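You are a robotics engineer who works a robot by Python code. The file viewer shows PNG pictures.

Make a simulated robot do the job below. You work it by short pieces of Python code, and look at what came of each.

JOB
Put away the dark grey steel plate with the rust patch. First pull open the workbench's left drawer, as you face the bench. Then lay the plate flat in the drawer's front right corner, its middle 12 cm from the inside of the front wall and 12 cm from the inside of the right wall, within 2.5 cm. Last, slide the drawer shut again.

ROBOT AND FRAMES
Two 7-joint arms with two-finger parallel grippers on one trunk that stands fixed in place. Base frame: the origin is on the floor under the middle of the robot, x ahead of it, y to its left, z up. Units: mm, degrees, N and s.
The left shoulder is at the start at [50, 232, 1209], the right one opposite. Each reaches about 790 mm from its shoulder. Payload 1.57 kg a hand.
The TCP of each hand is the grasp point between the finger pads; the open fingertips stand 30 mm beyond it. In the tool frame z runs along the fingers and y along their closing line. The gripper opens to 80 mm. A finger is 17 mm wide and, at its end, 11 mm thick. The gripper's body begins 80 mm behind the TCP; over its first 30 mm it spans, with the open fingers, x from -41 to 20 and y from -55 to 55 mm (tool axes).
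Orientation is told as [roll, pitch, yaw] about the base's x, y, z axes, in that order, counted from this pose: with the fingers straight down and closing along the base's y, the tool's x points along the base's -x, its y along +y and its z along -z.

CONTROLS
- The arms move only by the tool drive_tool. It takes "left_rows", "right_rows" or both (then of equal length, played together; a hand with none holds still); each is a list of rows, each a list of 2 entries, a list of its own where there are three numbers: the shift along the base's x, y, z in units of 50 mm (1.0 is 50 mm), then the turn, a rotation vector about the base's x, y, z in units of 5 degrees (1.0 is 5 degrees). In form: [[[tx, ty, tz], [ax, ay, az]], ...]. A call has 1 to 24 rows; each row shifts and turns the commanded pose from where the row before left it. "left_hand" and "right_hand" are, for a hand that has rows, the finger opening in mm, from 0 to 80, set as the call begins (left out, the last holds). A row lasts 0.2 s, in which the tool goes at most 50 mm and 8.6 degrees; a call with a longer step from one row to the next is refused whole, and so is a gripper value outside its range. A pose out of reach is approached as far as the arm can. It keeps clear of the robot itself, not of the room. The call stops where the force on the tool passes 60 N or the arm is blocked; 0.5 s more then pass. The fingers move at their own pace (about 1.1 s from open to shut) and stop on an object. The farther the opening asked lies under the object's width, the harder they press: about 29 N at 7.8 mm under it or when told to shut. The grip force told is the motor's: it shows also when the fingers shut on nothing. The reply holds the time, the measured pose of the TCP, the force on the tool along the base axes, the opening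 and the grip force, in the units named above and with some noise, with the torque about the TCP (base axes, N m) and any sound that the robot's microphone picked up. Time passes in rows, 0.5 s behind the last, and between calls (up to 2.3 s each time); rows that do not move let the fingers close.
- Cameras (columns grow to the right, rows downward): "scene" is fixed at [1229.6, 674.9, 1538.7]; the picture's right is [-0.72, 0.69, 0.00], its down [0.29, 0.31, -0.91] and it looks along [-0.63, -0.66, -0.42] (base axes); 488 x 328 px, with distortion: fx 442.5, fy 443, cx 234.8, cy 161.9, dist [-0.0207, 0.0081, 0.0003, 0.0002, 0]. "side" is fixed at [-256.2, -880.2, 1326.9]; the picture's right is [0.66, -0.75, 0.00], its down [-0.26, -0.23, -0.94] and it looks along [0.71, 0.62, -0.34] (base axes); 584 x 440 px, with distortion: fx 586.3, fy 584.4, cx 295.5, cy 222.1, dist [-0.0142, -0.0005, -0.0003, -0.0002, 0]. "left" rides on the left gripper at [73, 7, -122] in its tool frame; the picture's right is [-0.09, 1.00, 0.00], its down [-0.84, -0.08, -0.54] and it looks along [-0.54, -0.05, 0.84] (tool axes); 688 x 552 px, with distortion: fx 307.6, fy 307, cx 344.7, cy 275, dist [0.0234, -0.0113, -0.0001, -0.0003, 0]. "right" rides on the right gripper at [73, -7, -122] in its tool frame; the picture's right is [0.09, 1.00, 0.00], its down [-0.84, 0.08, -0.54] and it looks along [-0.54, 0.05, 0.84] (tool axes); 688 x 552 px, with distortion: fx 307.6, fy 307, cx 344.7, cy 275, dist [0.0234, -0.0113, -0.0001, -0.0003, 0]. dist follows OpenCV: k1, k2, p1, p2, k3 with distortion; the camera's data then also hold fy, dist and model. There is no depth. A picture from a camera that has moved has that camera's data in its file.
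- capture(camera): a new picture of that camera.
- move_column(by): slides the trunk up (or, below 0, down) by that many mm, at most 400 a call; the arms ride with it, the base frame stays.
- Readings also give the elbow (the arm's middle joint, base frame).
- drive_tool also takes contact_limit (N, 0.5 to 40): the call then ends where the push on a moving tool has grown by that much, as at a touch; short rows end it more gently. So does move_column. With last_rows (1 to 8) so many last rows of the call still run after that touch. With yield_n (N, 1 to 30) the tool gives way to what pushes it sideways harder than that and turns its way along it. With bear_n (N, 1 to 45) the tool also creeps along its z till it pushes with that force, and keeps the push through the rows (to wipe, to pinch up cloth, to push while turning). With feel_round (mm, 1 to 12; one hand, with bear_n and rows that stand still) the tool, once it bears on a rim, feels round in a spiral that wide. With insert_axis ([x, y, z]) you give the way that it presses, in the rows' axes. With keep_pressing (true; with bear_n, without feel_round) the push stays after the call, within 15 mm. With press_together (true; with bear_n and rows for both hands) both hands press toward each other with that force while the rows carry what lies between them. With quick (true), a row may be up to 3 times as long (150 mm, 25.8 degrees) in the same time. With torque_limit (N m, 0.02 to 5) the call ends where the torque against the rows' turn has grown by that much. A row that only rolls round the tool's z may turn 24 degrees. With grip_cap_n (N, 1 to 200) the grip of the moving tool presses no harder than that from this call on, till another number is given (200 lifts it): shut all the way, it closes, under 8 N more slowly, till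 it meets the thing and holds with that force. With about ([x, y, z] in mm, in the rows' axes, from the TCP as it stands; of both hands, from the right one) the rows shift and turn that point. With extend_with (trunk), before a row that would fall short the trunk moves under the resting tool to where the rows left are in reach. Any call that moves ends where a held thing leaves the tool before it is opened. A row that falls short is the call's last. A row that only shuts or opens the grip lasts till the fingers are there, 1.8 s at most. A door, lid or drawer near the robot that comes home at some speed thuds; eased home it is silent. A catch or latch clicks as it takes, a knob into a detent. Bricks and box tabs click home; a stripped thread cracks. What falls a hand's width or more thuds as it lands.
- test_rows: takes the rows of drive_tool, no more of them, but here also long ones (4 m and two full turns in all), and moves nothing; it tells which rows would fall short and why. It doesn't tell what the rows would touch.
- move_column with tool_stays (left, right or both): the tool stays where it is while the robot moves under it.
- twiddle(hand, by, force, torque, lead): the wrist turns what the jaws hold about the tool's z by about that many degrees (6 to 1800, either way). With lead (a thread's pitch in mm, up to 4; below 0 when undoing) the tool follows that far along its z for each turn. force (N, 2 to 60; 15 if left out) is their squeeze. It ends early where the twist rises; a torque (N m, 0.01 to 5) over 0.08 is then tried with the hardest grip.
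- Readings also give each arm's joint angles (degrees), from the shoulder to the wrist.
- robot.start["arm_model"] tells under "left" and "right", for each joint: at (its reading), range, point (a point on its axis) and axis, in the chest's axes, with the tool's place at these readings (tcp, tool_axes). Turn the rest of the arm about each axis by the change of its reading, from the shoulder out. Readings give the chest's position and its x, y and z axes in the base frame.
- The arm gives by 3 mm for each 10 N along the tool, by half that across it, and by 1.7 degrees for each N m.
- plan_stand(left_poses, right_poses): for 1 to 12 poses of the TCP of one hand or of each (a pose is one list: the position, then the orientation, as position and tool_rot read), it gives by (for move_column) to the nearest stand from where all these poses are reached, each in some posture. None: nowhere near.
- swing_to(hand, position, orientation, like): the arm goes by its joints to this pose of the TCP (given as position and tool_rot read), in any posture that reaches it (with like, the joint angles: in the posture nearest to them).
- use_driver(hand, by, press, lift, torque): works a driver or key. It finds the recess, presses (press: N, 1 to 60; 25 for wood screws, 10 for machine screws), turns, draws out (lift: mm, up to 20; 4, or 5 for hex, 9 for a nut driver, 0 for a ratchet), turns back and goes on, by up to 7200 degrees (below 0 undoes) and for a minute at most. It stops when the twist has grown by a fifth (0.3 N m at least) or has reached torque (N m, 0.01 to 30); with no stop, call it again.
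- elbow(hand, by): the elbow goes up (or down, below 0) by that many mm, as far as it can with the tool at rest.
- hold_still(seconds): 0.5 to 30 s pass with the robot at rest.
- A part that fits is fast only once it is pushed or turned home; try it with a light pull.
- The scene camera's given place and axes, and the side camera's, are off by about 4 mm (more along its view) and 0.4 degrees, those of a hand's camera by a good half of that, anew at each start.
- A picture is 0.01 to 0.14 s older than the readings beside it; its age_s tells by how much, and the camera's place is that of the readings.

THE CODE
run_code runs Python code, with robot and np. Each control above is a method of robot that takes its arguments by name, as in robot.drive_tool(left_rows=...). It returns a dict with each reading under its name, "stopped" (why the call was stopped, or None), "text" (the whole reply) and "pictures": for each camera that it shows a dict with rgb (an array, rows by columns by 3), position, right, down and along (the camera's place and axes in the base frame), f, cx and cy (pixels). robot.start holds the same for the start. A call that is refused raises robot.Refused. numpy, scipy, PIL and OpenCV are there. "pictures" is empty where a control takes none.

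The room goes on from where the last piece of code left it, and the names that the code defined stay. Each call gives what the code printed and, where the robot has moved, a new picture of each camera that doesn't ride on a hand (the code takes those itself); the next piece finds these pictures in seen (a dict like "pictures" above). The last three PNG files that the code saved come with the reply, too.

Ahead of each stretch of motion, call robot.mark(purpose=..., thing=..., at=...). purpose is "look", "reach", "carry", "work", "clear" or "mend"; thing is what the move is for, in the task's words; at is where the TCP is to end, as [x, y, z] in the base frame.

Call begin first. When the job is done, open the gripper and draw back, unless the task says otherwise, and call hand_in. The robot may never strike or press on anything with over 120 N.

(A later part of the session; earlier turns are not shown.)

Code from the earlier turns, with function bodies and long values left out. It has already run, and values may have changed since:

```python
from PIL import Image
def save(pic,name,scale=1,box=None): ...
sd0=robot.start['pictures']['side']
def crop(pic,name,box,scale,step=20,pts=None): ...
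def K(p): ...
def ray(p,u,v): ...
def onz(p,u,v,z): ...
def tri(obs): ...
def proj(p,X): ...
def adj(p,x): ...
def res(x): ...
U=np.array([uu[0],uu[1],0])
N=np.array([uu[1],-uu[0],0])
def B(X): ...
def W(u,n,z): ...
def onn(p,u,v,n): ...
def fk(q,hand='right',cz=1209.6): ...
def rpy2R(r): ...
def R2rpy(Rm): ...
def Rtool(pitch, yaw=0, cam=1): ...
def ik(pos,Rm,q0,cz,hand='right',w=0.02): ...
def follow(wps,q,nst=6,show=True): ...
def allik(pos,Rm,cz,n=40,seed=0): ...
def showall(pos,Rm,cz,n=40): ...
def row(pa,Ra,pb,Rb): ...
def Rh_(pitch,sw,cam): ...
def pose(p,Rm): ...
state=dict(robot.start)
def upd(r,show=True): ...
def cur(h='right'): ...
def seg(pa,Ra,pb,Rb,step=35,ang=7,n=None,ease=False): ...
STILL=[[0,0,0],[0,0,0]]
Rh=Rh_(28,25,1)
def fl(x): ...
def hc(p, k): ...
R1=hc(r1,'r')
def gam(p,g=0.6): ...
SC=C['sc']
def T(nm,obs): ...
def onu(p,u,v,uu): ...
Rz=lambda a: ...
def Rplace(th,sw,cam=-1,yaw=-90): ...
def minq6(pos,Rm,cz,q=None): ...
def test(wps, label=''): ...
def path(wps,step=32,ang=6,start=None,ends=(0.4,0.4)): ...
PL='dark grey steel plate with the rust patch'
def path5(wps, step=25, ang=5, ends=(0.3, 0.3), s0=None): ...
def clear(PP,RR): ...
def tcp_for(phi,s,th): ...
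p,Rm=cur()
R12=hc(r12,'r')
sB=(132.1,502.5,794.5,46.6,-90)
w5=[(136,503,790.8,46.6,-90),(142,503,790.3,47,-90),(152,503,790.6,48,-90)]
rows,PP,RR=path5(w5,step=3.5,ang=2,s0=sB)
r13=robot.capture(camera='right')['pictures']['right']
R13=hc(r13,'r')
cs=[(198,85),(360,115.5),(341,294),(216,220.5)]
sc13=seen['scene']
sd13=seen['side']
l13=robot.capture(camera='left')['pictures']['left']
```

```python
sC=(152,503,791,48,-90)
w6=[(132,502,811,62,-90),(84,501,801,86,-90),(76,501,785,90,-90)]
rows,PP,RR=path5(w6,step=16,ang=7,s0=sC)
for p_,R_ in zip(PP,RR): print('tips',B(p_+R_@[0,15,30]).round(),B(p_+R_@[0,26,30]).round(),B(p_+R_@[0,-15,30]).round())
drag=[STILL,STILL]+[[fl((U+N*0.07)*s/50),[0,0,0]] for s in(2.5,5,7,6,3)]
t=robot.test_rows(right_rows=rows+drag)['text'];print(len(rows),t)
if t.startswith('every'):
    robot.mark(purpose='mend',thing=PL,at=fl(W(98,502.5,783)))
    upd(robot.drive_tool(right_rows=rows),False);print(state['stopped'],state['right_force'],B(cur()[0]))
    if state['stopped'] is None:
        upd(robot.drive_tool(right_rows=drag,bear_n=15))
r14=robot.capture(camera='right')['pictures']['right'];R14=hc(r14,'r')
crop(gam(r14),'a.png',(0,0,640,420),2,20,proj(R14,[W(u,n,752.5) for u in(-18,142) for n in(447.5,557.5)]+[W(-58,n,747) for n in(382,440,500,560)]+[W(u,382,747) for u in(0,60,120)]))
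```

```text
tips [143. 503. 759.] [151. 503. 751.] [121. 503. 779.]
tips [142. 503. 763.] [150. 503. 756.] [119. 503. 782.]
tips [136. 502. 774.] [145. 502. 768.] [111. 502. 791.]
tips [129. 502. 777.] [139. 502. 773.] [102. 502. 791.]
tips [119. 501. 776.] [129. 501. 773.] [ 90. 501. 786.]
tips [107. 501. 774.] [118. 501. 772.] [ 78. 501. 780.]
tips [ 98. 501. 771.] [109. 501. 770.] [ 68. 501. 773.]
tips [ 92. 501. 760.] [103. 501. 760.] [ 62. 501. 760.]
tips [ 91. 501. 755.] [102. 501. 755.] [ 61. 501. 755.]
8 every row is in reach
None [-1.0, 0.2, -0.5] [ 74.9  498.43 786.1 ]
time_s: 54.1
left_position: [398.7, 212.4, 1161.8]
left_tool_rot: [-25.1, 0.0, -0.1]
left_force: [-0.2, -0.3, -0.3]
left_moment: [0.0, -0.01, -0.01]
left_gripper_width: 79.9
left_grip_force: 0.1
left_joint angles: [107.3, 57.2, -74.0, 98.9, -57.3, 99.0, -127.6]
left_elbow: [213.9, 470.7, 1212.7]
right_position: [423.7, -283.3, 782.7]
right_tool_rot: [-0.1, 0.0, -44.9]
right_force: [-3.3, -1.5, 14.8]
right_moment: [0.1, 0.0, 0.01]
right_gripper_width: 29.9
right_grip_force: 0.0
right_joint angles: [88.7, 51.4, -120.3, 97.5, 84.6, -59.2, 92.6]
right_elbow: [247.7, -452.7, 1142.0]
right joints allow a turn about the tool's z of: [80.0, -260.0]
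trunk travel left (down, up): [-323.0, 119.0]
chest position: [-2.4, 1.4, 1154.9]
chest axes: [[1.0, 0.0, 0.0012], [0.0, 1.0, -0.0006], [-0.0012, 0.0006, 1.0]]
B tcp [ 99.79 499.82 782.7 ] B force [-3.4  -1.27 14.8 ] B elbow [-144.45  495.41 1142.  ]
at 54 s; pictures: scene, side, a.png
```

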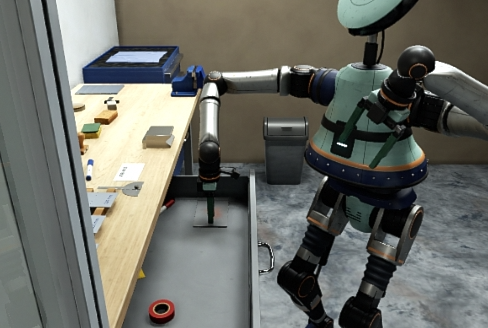

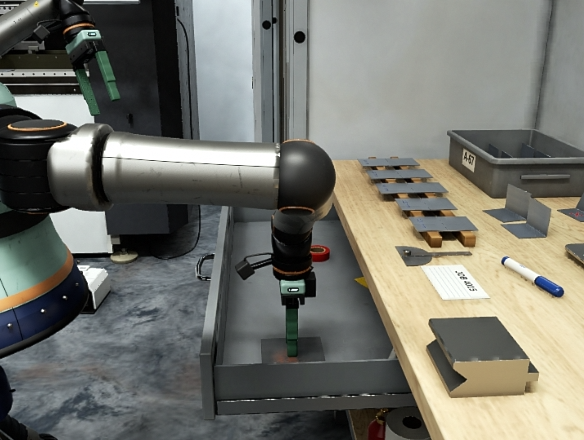

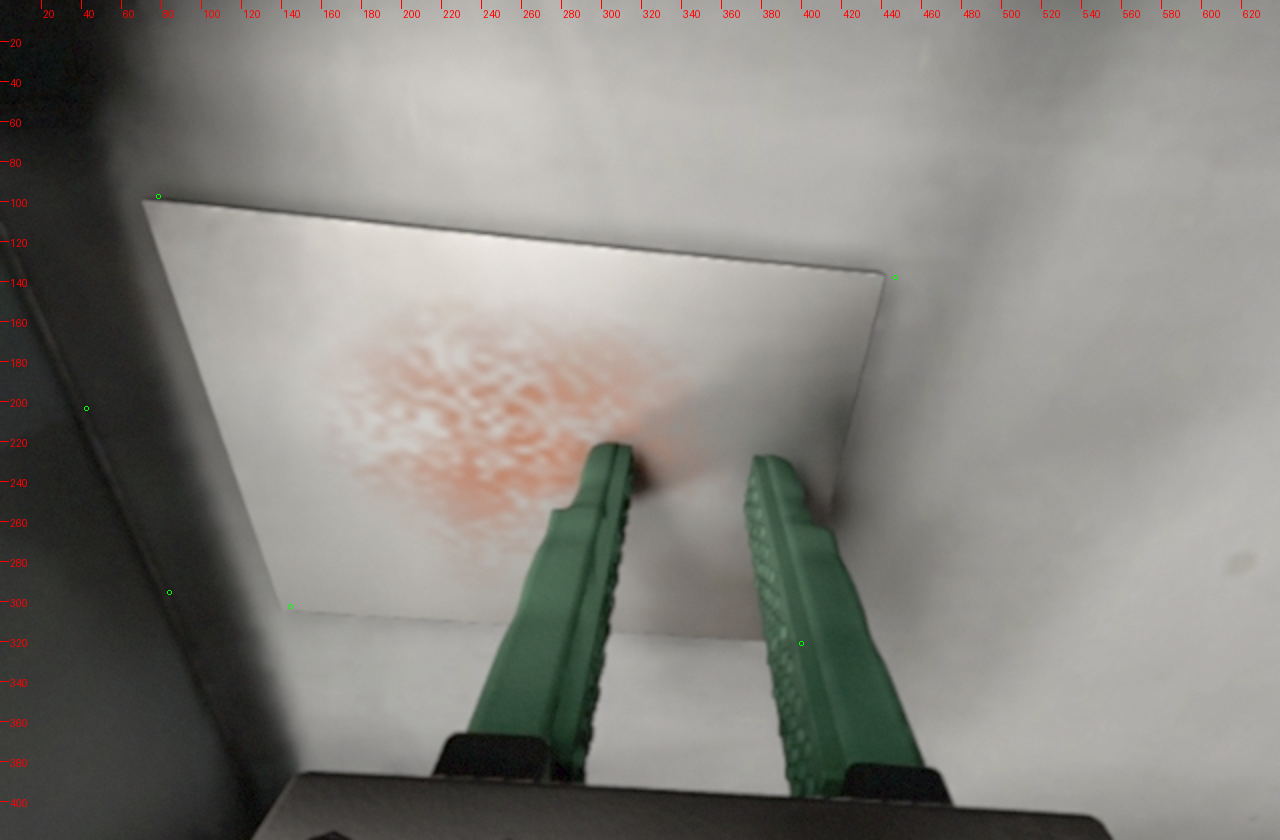

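```python
X=np.array([B(onz(R14,u,v,752.5)) for u,v in[(70,99.5),(441.5,135.5),(139,303.5)]]);print(X,'centre',(X[1]+X[2])/2,'wall',B(onz(R14,38,203,746.5)),B(onz(R14,80,295,746.5)))
Rd=Rtool(90,-90,1)
start=(W(99.5,502.5,778.5),Rd)
Go2=W(360,310,801.5)
w7=[(W(104,498,850),Rtool(90,-82,1)),(W(165,440,935),Rtool(84,-38,1)),(W(265,345,942),Rtool(60,18,1)),(W(325,281,880),Rh_(40,28,1)),(Go2-44*Rh[:,2],Rh_(31,28,1))]
rows,PP,RR=path(w7,step=38,ang=8,start=start)
for p_,R_ in zip(PP,RR): print('tips',B(p_+R_@[0,26,30]).round(),B(p_+R_@[0,-26,30]).round(),'cam',B(p_+R_@[95,0,-105]).round())
ex=[];p_,R_=w7[-1]
for w in[(Go2,Rh),(Go2+340*N,Rh)]:
    ex.append([fl(x) for x in row(p_,R_,*w)]);p_,R_=w
print(len(rows),max(np.linalg.norm(r_[1])*5 for r_ in rows),max(np.linalg.norm(r_[0])*50 for r_ in rows))
print(robot.test_rows(right_rows=(rows+ex)[:24])['text'])
test(w7+[(Go2,Rh),(Go2+340*N,Rh)])
```

```text
[[-21.86 448.45 752.5 ]
 [139.06 446.66 752.5 ]
 [-21.59 558.6  752.5 ]] centre [ 58.74 502.63 752.5 ] wall [-60.94 500.15 746.5 ] [-60.82 560.24 746.5 ]
tips [126. 502. 748.] [ 73. 502. 748.] cam [ 99. 407. 884.]
tips [126. 501. 766.] [ 74. 503. 766.] cam [ 97. 407. 901.]
tips [128. 497. 805.] [ 76. 502. 805.] cam [ 93. 405. 940.]
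tips [131. 491. 830.] [ 80. 501. 831.] cam [ 88. 402. 965.]
tips [137. 481. 851.] [ 88. 498. 853.] cam [ 84. 397. 986.]
tips [146. 468. 870.] [100. 491. 872.] cam [  85.  391. 1005.]
tips [156. 454. 885.] [114. 483. 888.] cam [  87.  384. 1021.]
tips [167. 439. 896.] [129. 474. 900.] cam [  91.  378. 1032.]
tips [177. 425. 902.] [144. 465. 907.] cam [  96.  374. 1039.]
tips [186. 414. 903.] [158. 457. 910.] cam [ 100.  367. 1038.]
tips [196. 403. 903.] [173. 449. 913.] cam [ 106.  360. 1037.]
tips [205. 393. 904.] [189. 440. 917.] cam [ 111.  353. 1036.]
tips [216. 382. 904.] [205. 431. 919.] cam [ 118.  347. 1035.]
tips [226. 372. 904.] [222. 420. 922.] cam [ 126.  342. 1034.]
tips [238. 361. 904.] [240. 408. 925.] cam [ 136.  336. 1034.]
tips [250. 350. 903.] [258. 395. 927.] cam [ 146.  331. 1033.]
tips [263. 338. 903.] [277. 381. 929.] cam [ 158.  324. 1033.]
tips [283. 323. 896.] [294. 363. 927.] cam [ 165.  300. 1012.]
tips [305. 305. 880.] [313. 343. 915.] cam [175. 274. 980.]
tips [326. 290. 859.] [329. 325. 897.] cam [185. 253. 941.]
tips [342. 284. 836.] [342. 316. 876.] cam [195. 242. 902.]
tips [352. 283. 800.] [352. 312. 844.] cam [205. 235. 863.]
tips [355. 284. 784.] [355. 311. 829.] cam [208. 234. 845.]
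22 7.796659138799276 39.25346769481005
every row is in reach
 every row is in reach
at 54 s; pictures: scene, side
```

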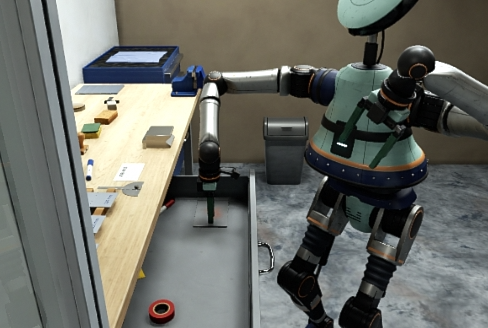

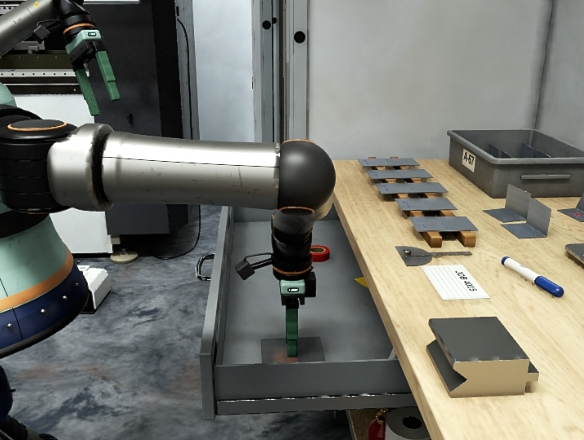

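```python
robot.mark(purpose='reach',thing='left drawer',at=fl(Go2))
upd(robot.drive_tool(right_rows=rows))
r15=robot.capture(camera='right')['pictures']['right'];R15=hc(r15,'r')
sc15=robot.capture(camera='scene')['pictures']['scene'];sd15=robot.capture(camera='side')['pictures']['side']
crop(gam(r15),'a.png',(150,0,540,420),2.2,20,proj(R15,[W(u,318,797) for u in(340,360,380)]+[W(297,360,797),W(431,360,797)]))
crop(gam(sc15),'b.png',(170,160,270,240),11,10)
```

```text
time_s: 58.9
left_position: [398.8, 211.7, 1160.5]
left_tool_rot: [-25.1, 0.1, -0.1]
left_force: [0.4, 1.0, -0.7]
left_moment: [-0.01, 0.02, 0.01]
left_gripper_width: 79.9
left_grip_force: 0.0
left_joint angles: [107.2, 57.2, -73.9, 98.9, -57.3, 99.0, -127.5]
left_elbow: [213.9, 470.7, 1212.7]
right_position: [433.9, 45.2, 818.7]
right_tool_rot: [-61.9, -14.1, 69.5]
right_force: [0.6, -0.3, 0.1]
right_moment: [0.02, 0.02, 0.02]
right_gripper_width: 30.0
right_grip_force: 0.0
right_joint angles: [77.2, -16.3, -128.4, 86.9, 29.3, -98.9, 62.5]
right_elbow: [319.3, -135.2, 1083.7]
right joints allow a turn about the tool's z of: [140.0, -240.0]
trunk travel left (down, up): [-323.0, 120.0]
chest position: [-0.1, -0.1, 1154.8]
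chest axes: [[1.0, 0.0, 0.0], [0.0, 1.0, -0.0001], [0.0, 0.0001, 1.0]]
B tcp [339.06 274.5  818.7 ] B force [0.21 0.64 0.1 ] B elbow [ 130.51  321.25 1083.7 ]
at 59 s; pictures: scene, side, a.png, b.png
```

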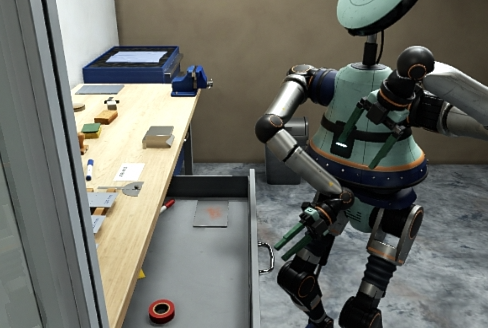

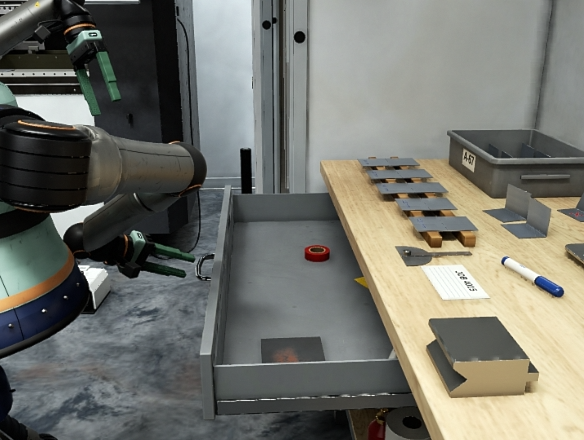

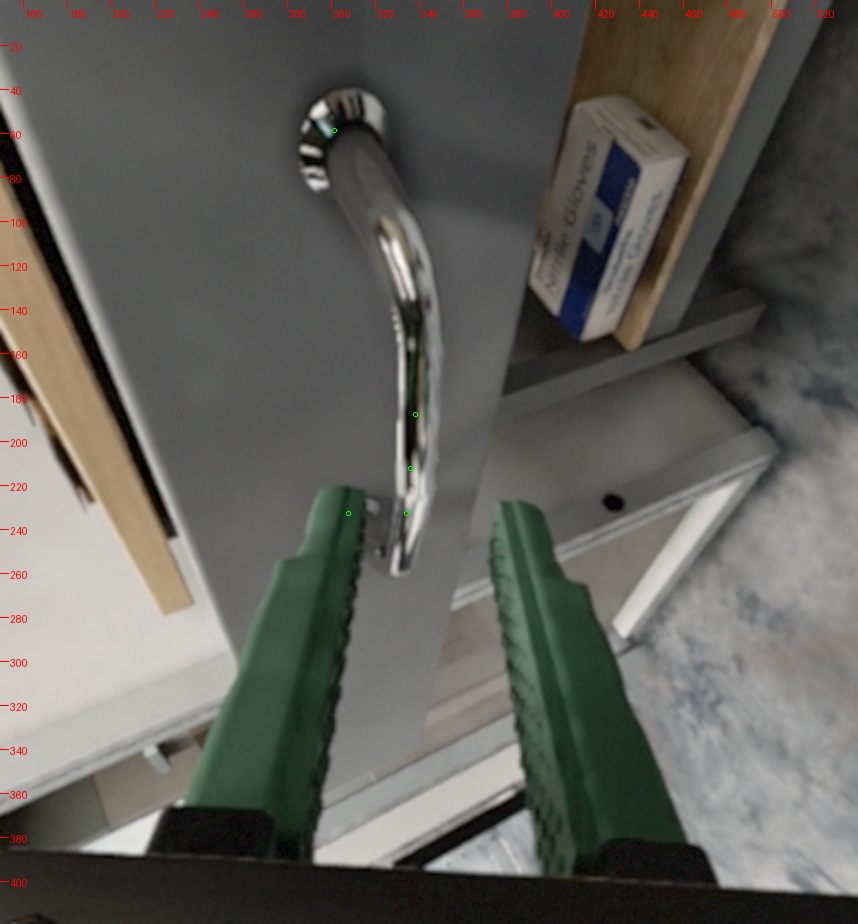

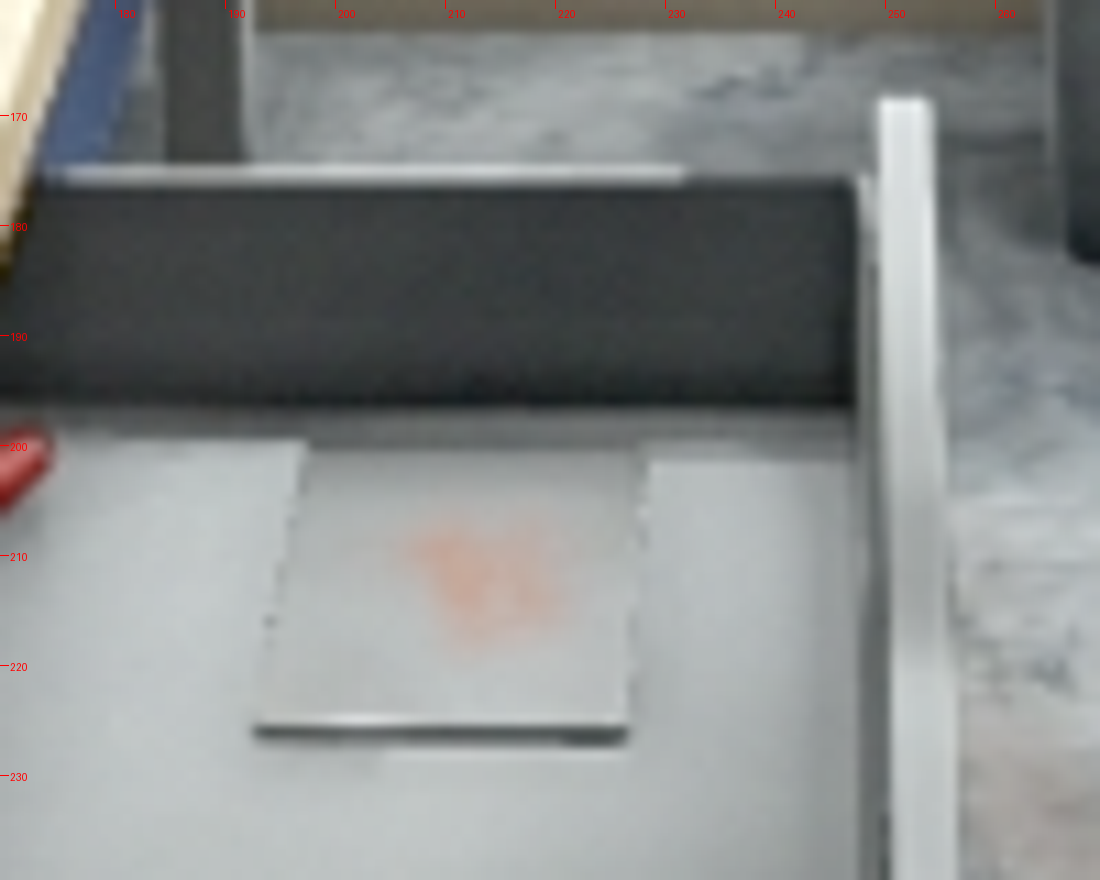

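```python
a=B(onz(SC,192.6,225.3,752.5));b=B(onz(SC,226.6,225.5,752.5));fw=B(onz(SC,247.3,212,746.5));rw=B(onz(SC,212,196.4,746.5))
dF=(a[1]+b[1])/2-fw[1];dR=(a[0]+b[0])/2-80-rw[0]
print(a,b,fw,rw,'front',dF,'right',dR)
if abs(dF-120)<12 and abs(dR-120)<12:
    Go2=W(360,312,800)
    upd(robot.drive_tool(right_rows=seg(*cur(),Go2,Rh,n=2,ease=True)),False)
    print(state['stopped'],state['right_force'],B(cur()[0]))
    upd(robot.drive_tool(right_rows=[STILL],right_hand=0),False)
    print(state['stopped'],state['right_gripper_width'],B(state['right_force']),B(cur()[0]))
    if 8<state['right_gripper_width']<14:
        robot.mark(purpose='work',thing='left drawer',at=fl(Go2+335*N))
        steps=[3,7,12,17]+[22]*11+[17,12,7,4];print(sum(steps))
        upd(robot.drive_tool(right_rows=[[fl(N*s/50),[0,0,0]] for s in steps]))
```

```text
[138.89 555.03 752.5 ] [137.74 445.1  752.5 ] [ 43.23 377.9  746.5 ] [-62.83 506.25 746.5 ] front 122.1691902696661 right 121.145299677628
None [0.1, -0.1, -0.6] [360.59 311.96 799.5 ]
None 11.3 [ 0.71 -0.    1.9 ] [360.73 312.24 800.  ]
321
time_s: 64.8
left_position: [398.7, 211.3, 1160.8]
left_tool_rot: [-25.1, 0.0, -0.1]
left_force: [0.3, 0.4, -0.7]
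left_moment: [0.03, -0.01, 0.02]
left_gripper_width: 79.9
left_grip_force: 0.1
left_joint angles: [107.2, 57.2, -74.0, 99.0, -57.4, 98.9, -127.6]
left_elbow: [217.1, 470.1, 1213.5]
right_position: [701.6, -192.3, 800.9]
right_tool_rot: [-64.6, -11.6, 67.2]
right_force: [-3.9, -0.6, -0.1]
right_moment: [0.12, -0.18, -0.05]
right_gripper_width: 11.3
right_grip_force: 28.9
right_joint angles: [71.9, 9.3, -120.5, 45.9, 13.3, -48.5, 40.0]
right_elbow: [327.3, -265.0, 1056.0]
right joints allow a turn about the tool's z of: [180.0, -220.0]
trunk travel left (down, up): [-323.0, 120.0]
chest position: [0.1, 1.6, 1155.6]
chest axes: [[1.0, 0.0, 0.0002], [0.0, 1.0, 0.0002], [-0.0002, -0.0002, 1.0]]
B tcp [360.78 631.71 800.9 ] B force [-3.18 -2.33 -0.1 ] B elbow [  44.48  418.77 1056.  ]
at 65 s; pictures: scene, side
```

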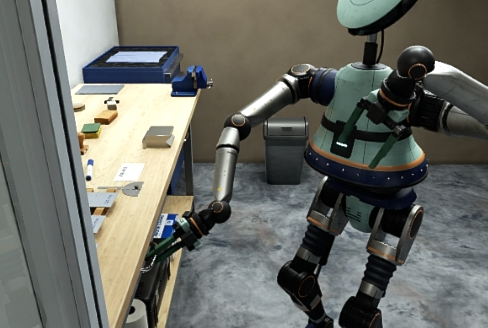

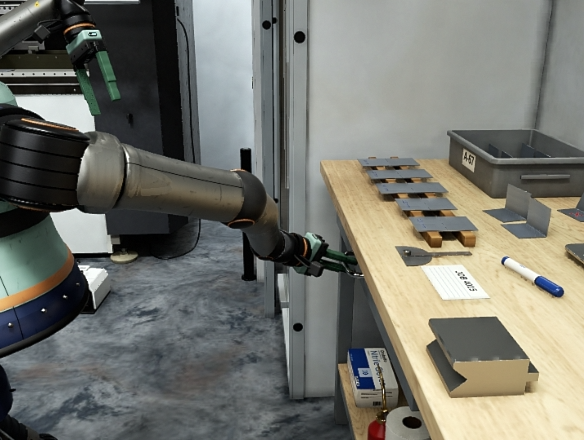

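```python
upd(robot.drive_tool(right_rows=[[fl(N*s/50),[0,0,0]] for s in [4,4,4,3,2.5,2.5,2.5,2.5]],contact_limit=10))
r16=robot.capture(camera='right')['pictures']['right'];save(gam(r16),'a.png',1.4)
```

```text
time_s: 66.9
left_position: [398.4, 211.7, 1160.8]
left_tool_rot: [-25.1, 0.0, -0.1]
left_force: [0.0, -0.1, -0.5]
left_moment: [0.0, 0.02, -0.02]
left_gripper_width: 79.9
left_grip_force: 0.0
left_joint angles: [107.1, 57.2, -74.0, 99.0, -57.4, 98.9, -127.6]
left_elbow: [212.4, 468.2, 1211.1]
right_position: [713.4, -203.4, 799.5]
right_tool_rot: [-64.5, -11.6, 67.1]
right_force: [-3.7, 0.4, 2.3]
right_moment: [0.23, -0.22, -0.14]
right_gripper_width: 11.2
right_grip_force: 29.2
right_joint angles: [70.9, 8.4, -119.8, 40.3, 13.6, -44.2, 38.8]
right_elbow: [323.8, -257.8, 1050.6]
right joints allow a turn about the tool's z of: [180.0, -220.0]
trunk travel left (down, up): [-324.0, 119.0]
chest position: [-0.3, 2.0, 1155.6]
chest axes: [[1.0, 0.0, 0.0006], [0.0, 1.0, -0.0002], [-0.0006, 0.0002, 1.0]]
heard: click
stopped in row 8 (right hand): the force on the tool changed by as much as was asked; the commanded pose now lies on the row's line, as far along as the tool got
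B tcp [361.29 647.9  799.5 ] B force [-2.34 -2.9   2.3 ] B elbow [  47.09  411.21 1050.6 ]
at 67 s; pictures: scene, side, a.png
```

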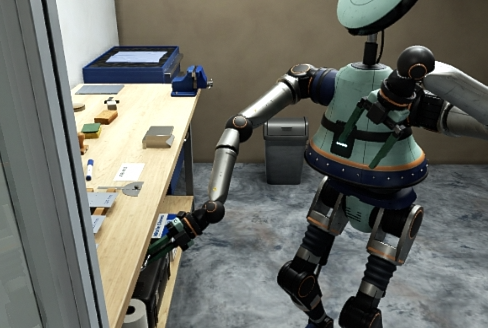

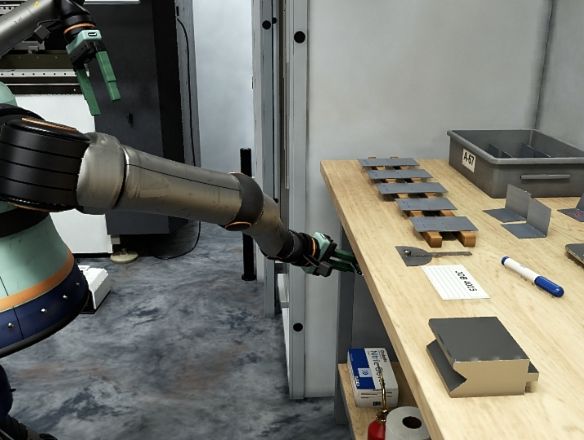

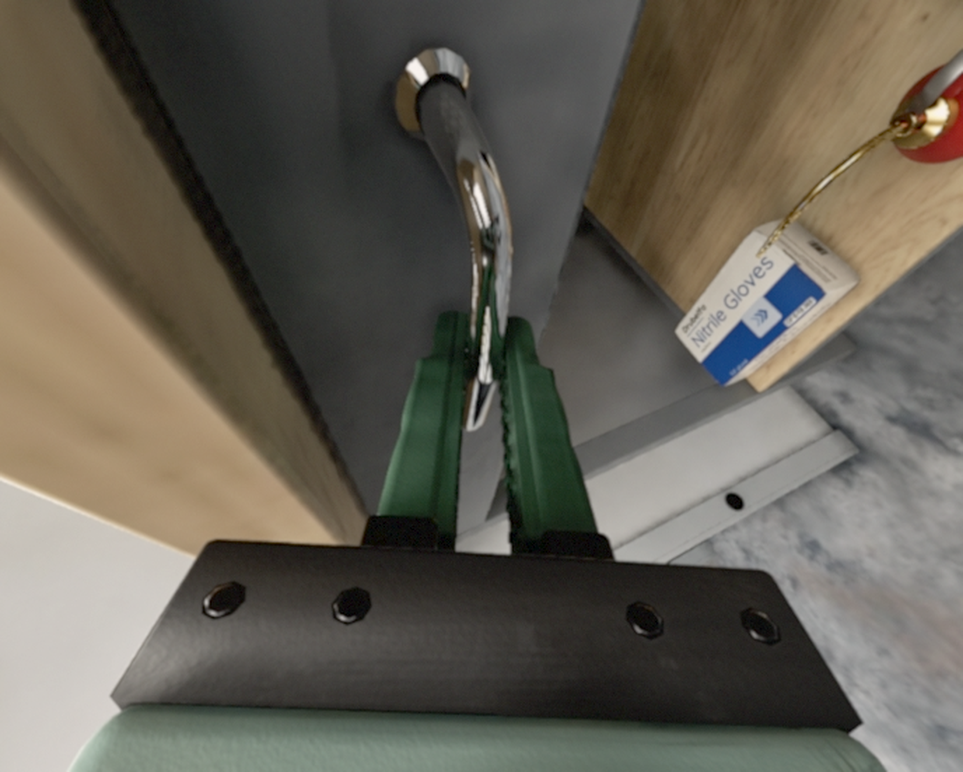

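```python
p,Rm=cur();end=p-150*Rh[:,2]
robot.mark(purpose='clear',thing='left drawer',at=fl(end))
upd(robot.drive_tool(right_rows=[STILL],right_hand=28),False);print(state['right_gripper_width'],state['right_force'])
if state['right_gripper_width']>24:
    upd(robot.drive_tool(right_rows=[[fl(-Rh[:,2]*s/50),[0,0,0]] for s in(10,25,25)]),False)
    upd(robot.drive_tool(right_rows=[[fl(-Rh[:,2]*s/50),[0,0,0]] for s in(28,28,22,12)],right_hand=80))
r17=robot.capture(camera='right')['pictures']['right'];R17=hc(r17,'r')
m1=onn(R1,322.5,73,695);m2=onn(R1,320,213,695)
crop(gam(r17),'a.png',(150,0,540,420),2.2,20,proj(R17,[m1,m2]))
sd17=robot.capture(camera='side')['pictures']['side'];sc17=robot.capture(camera='scene')['pictures']['scene']
Image.fromarray(np.hstack([sd0['rgb'][120:440,310:584],sd17['rgb'][120:440,310:584]])).resize((1370,800),Image.BICUBIC).save('b.png')
l17=robot.capture(camera='left')['pictures']['left'];save(gam(l17,0.8),'c.png',1.6)
```

```text
28.2 [0.0, -0.2, -0.5]
time_s: 70.2
left_position: [398.8, 211.3, 1160.9]
left_tool_rot: [-25.1, 0.0, -0.1]
left_force: [0.1, 0.4, 0.7]
left_moment: [0.02, 0.01, 0.01]
left_gripper_width: 79.9
left_grip_force: 0.0
left_joint angles: [107.1, 57.3, -74.0, 99.1, -57.4, 98.8, -127.6]
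left_elbow: [214.4, 467.8, 1212.2]
right_position: [584.8, -163.8, 863.3]
right_tool_rot: [-64.2, -11.2, 67.4]
right_force: [0.3, -0.6, -0.1]
right_moment: [0.0, 0.01, 0.01]
right_gripper_width: 79.7
right_grip_force: 0.1
right_joint angles: [82.2, 23.4, -120.4, 93.6, 12.0, -78.7, 43.3]
right_elbow: [321.2, -333.1, 1107.1]
right joints allow a turn about the tool's z of: [200.0, -230.0]
trunk travel left (down, up): [-324.0, 119.0]
chest position: [-0.0, 0.3, 1154.9]
chest axes: [[1.0, 0.0, 0.0001], [0.0, 1.0, 0.0], [-0.0001, 0.0, 1.0]]
B tcp [298.24 529.03 863.3 ] B force [-0.21  0.64 -0.1 ] B elbow [  -7.94  462.67 1107.1 ]
at 70 s; pictures: scene, side, a.png, b.png, c.png
```

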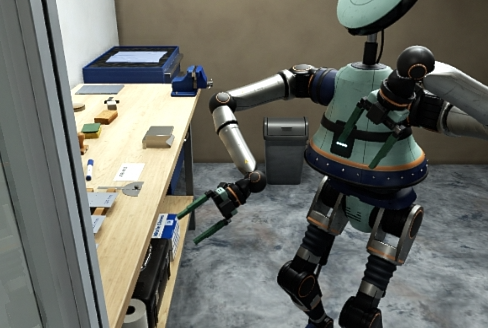

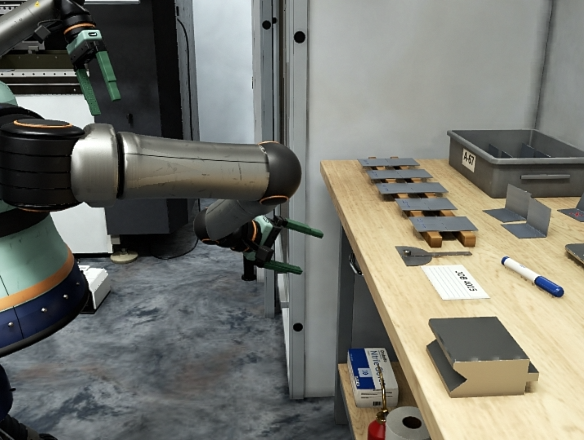

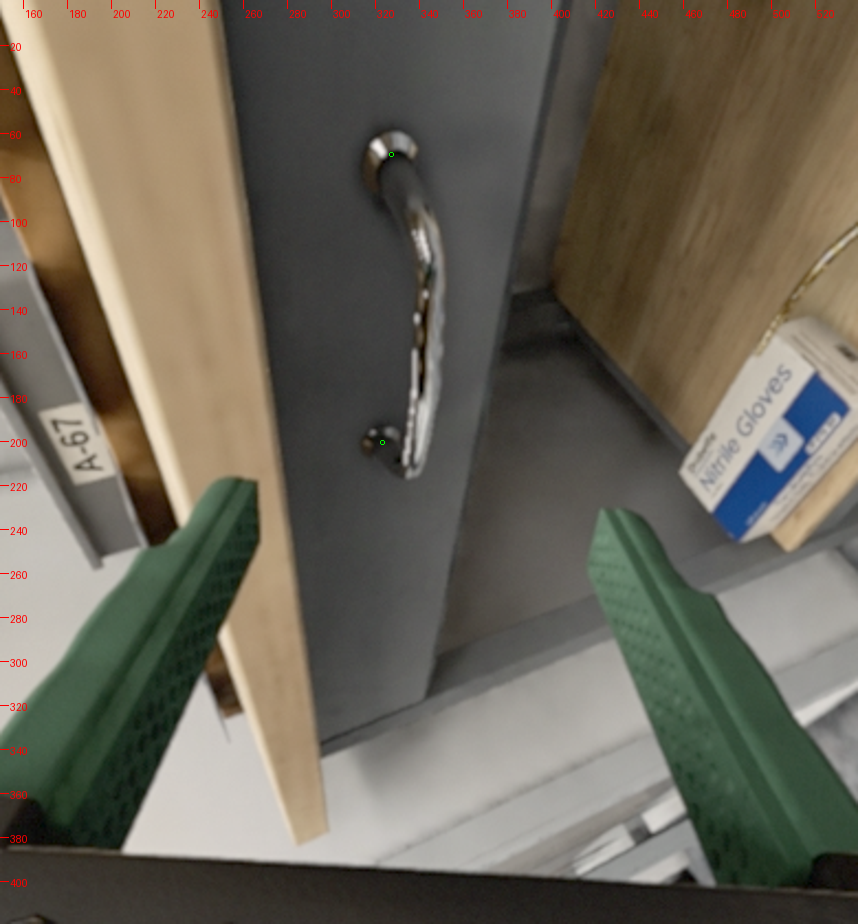

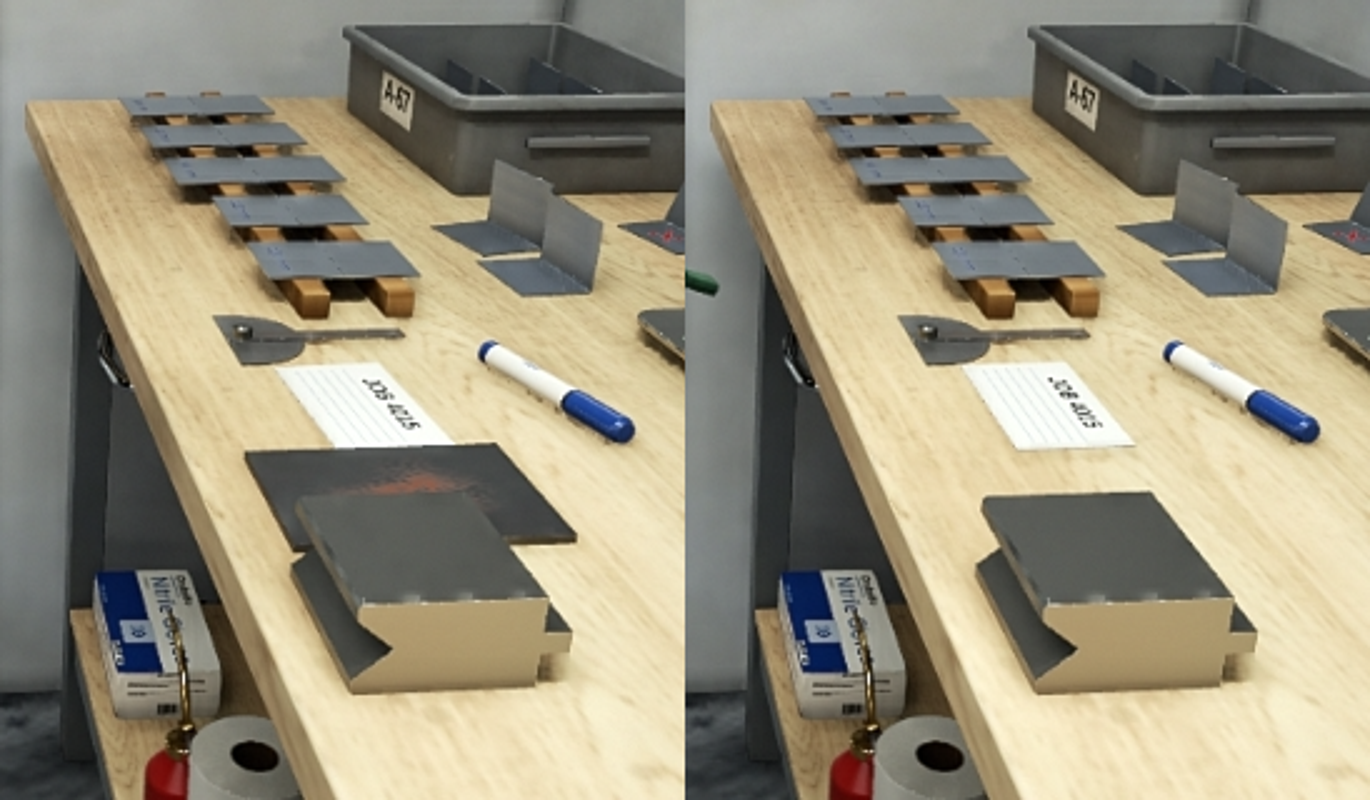

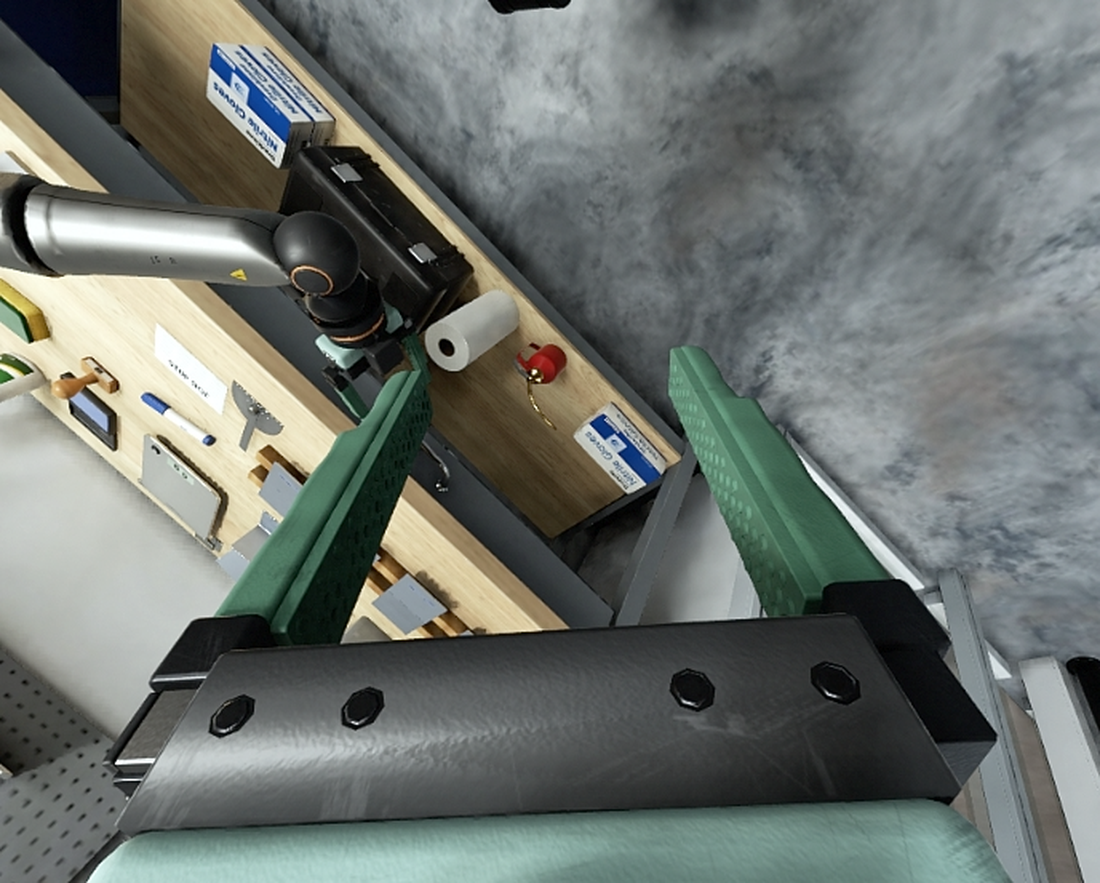

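Request:
hand_in()

```text
Handed in.
```

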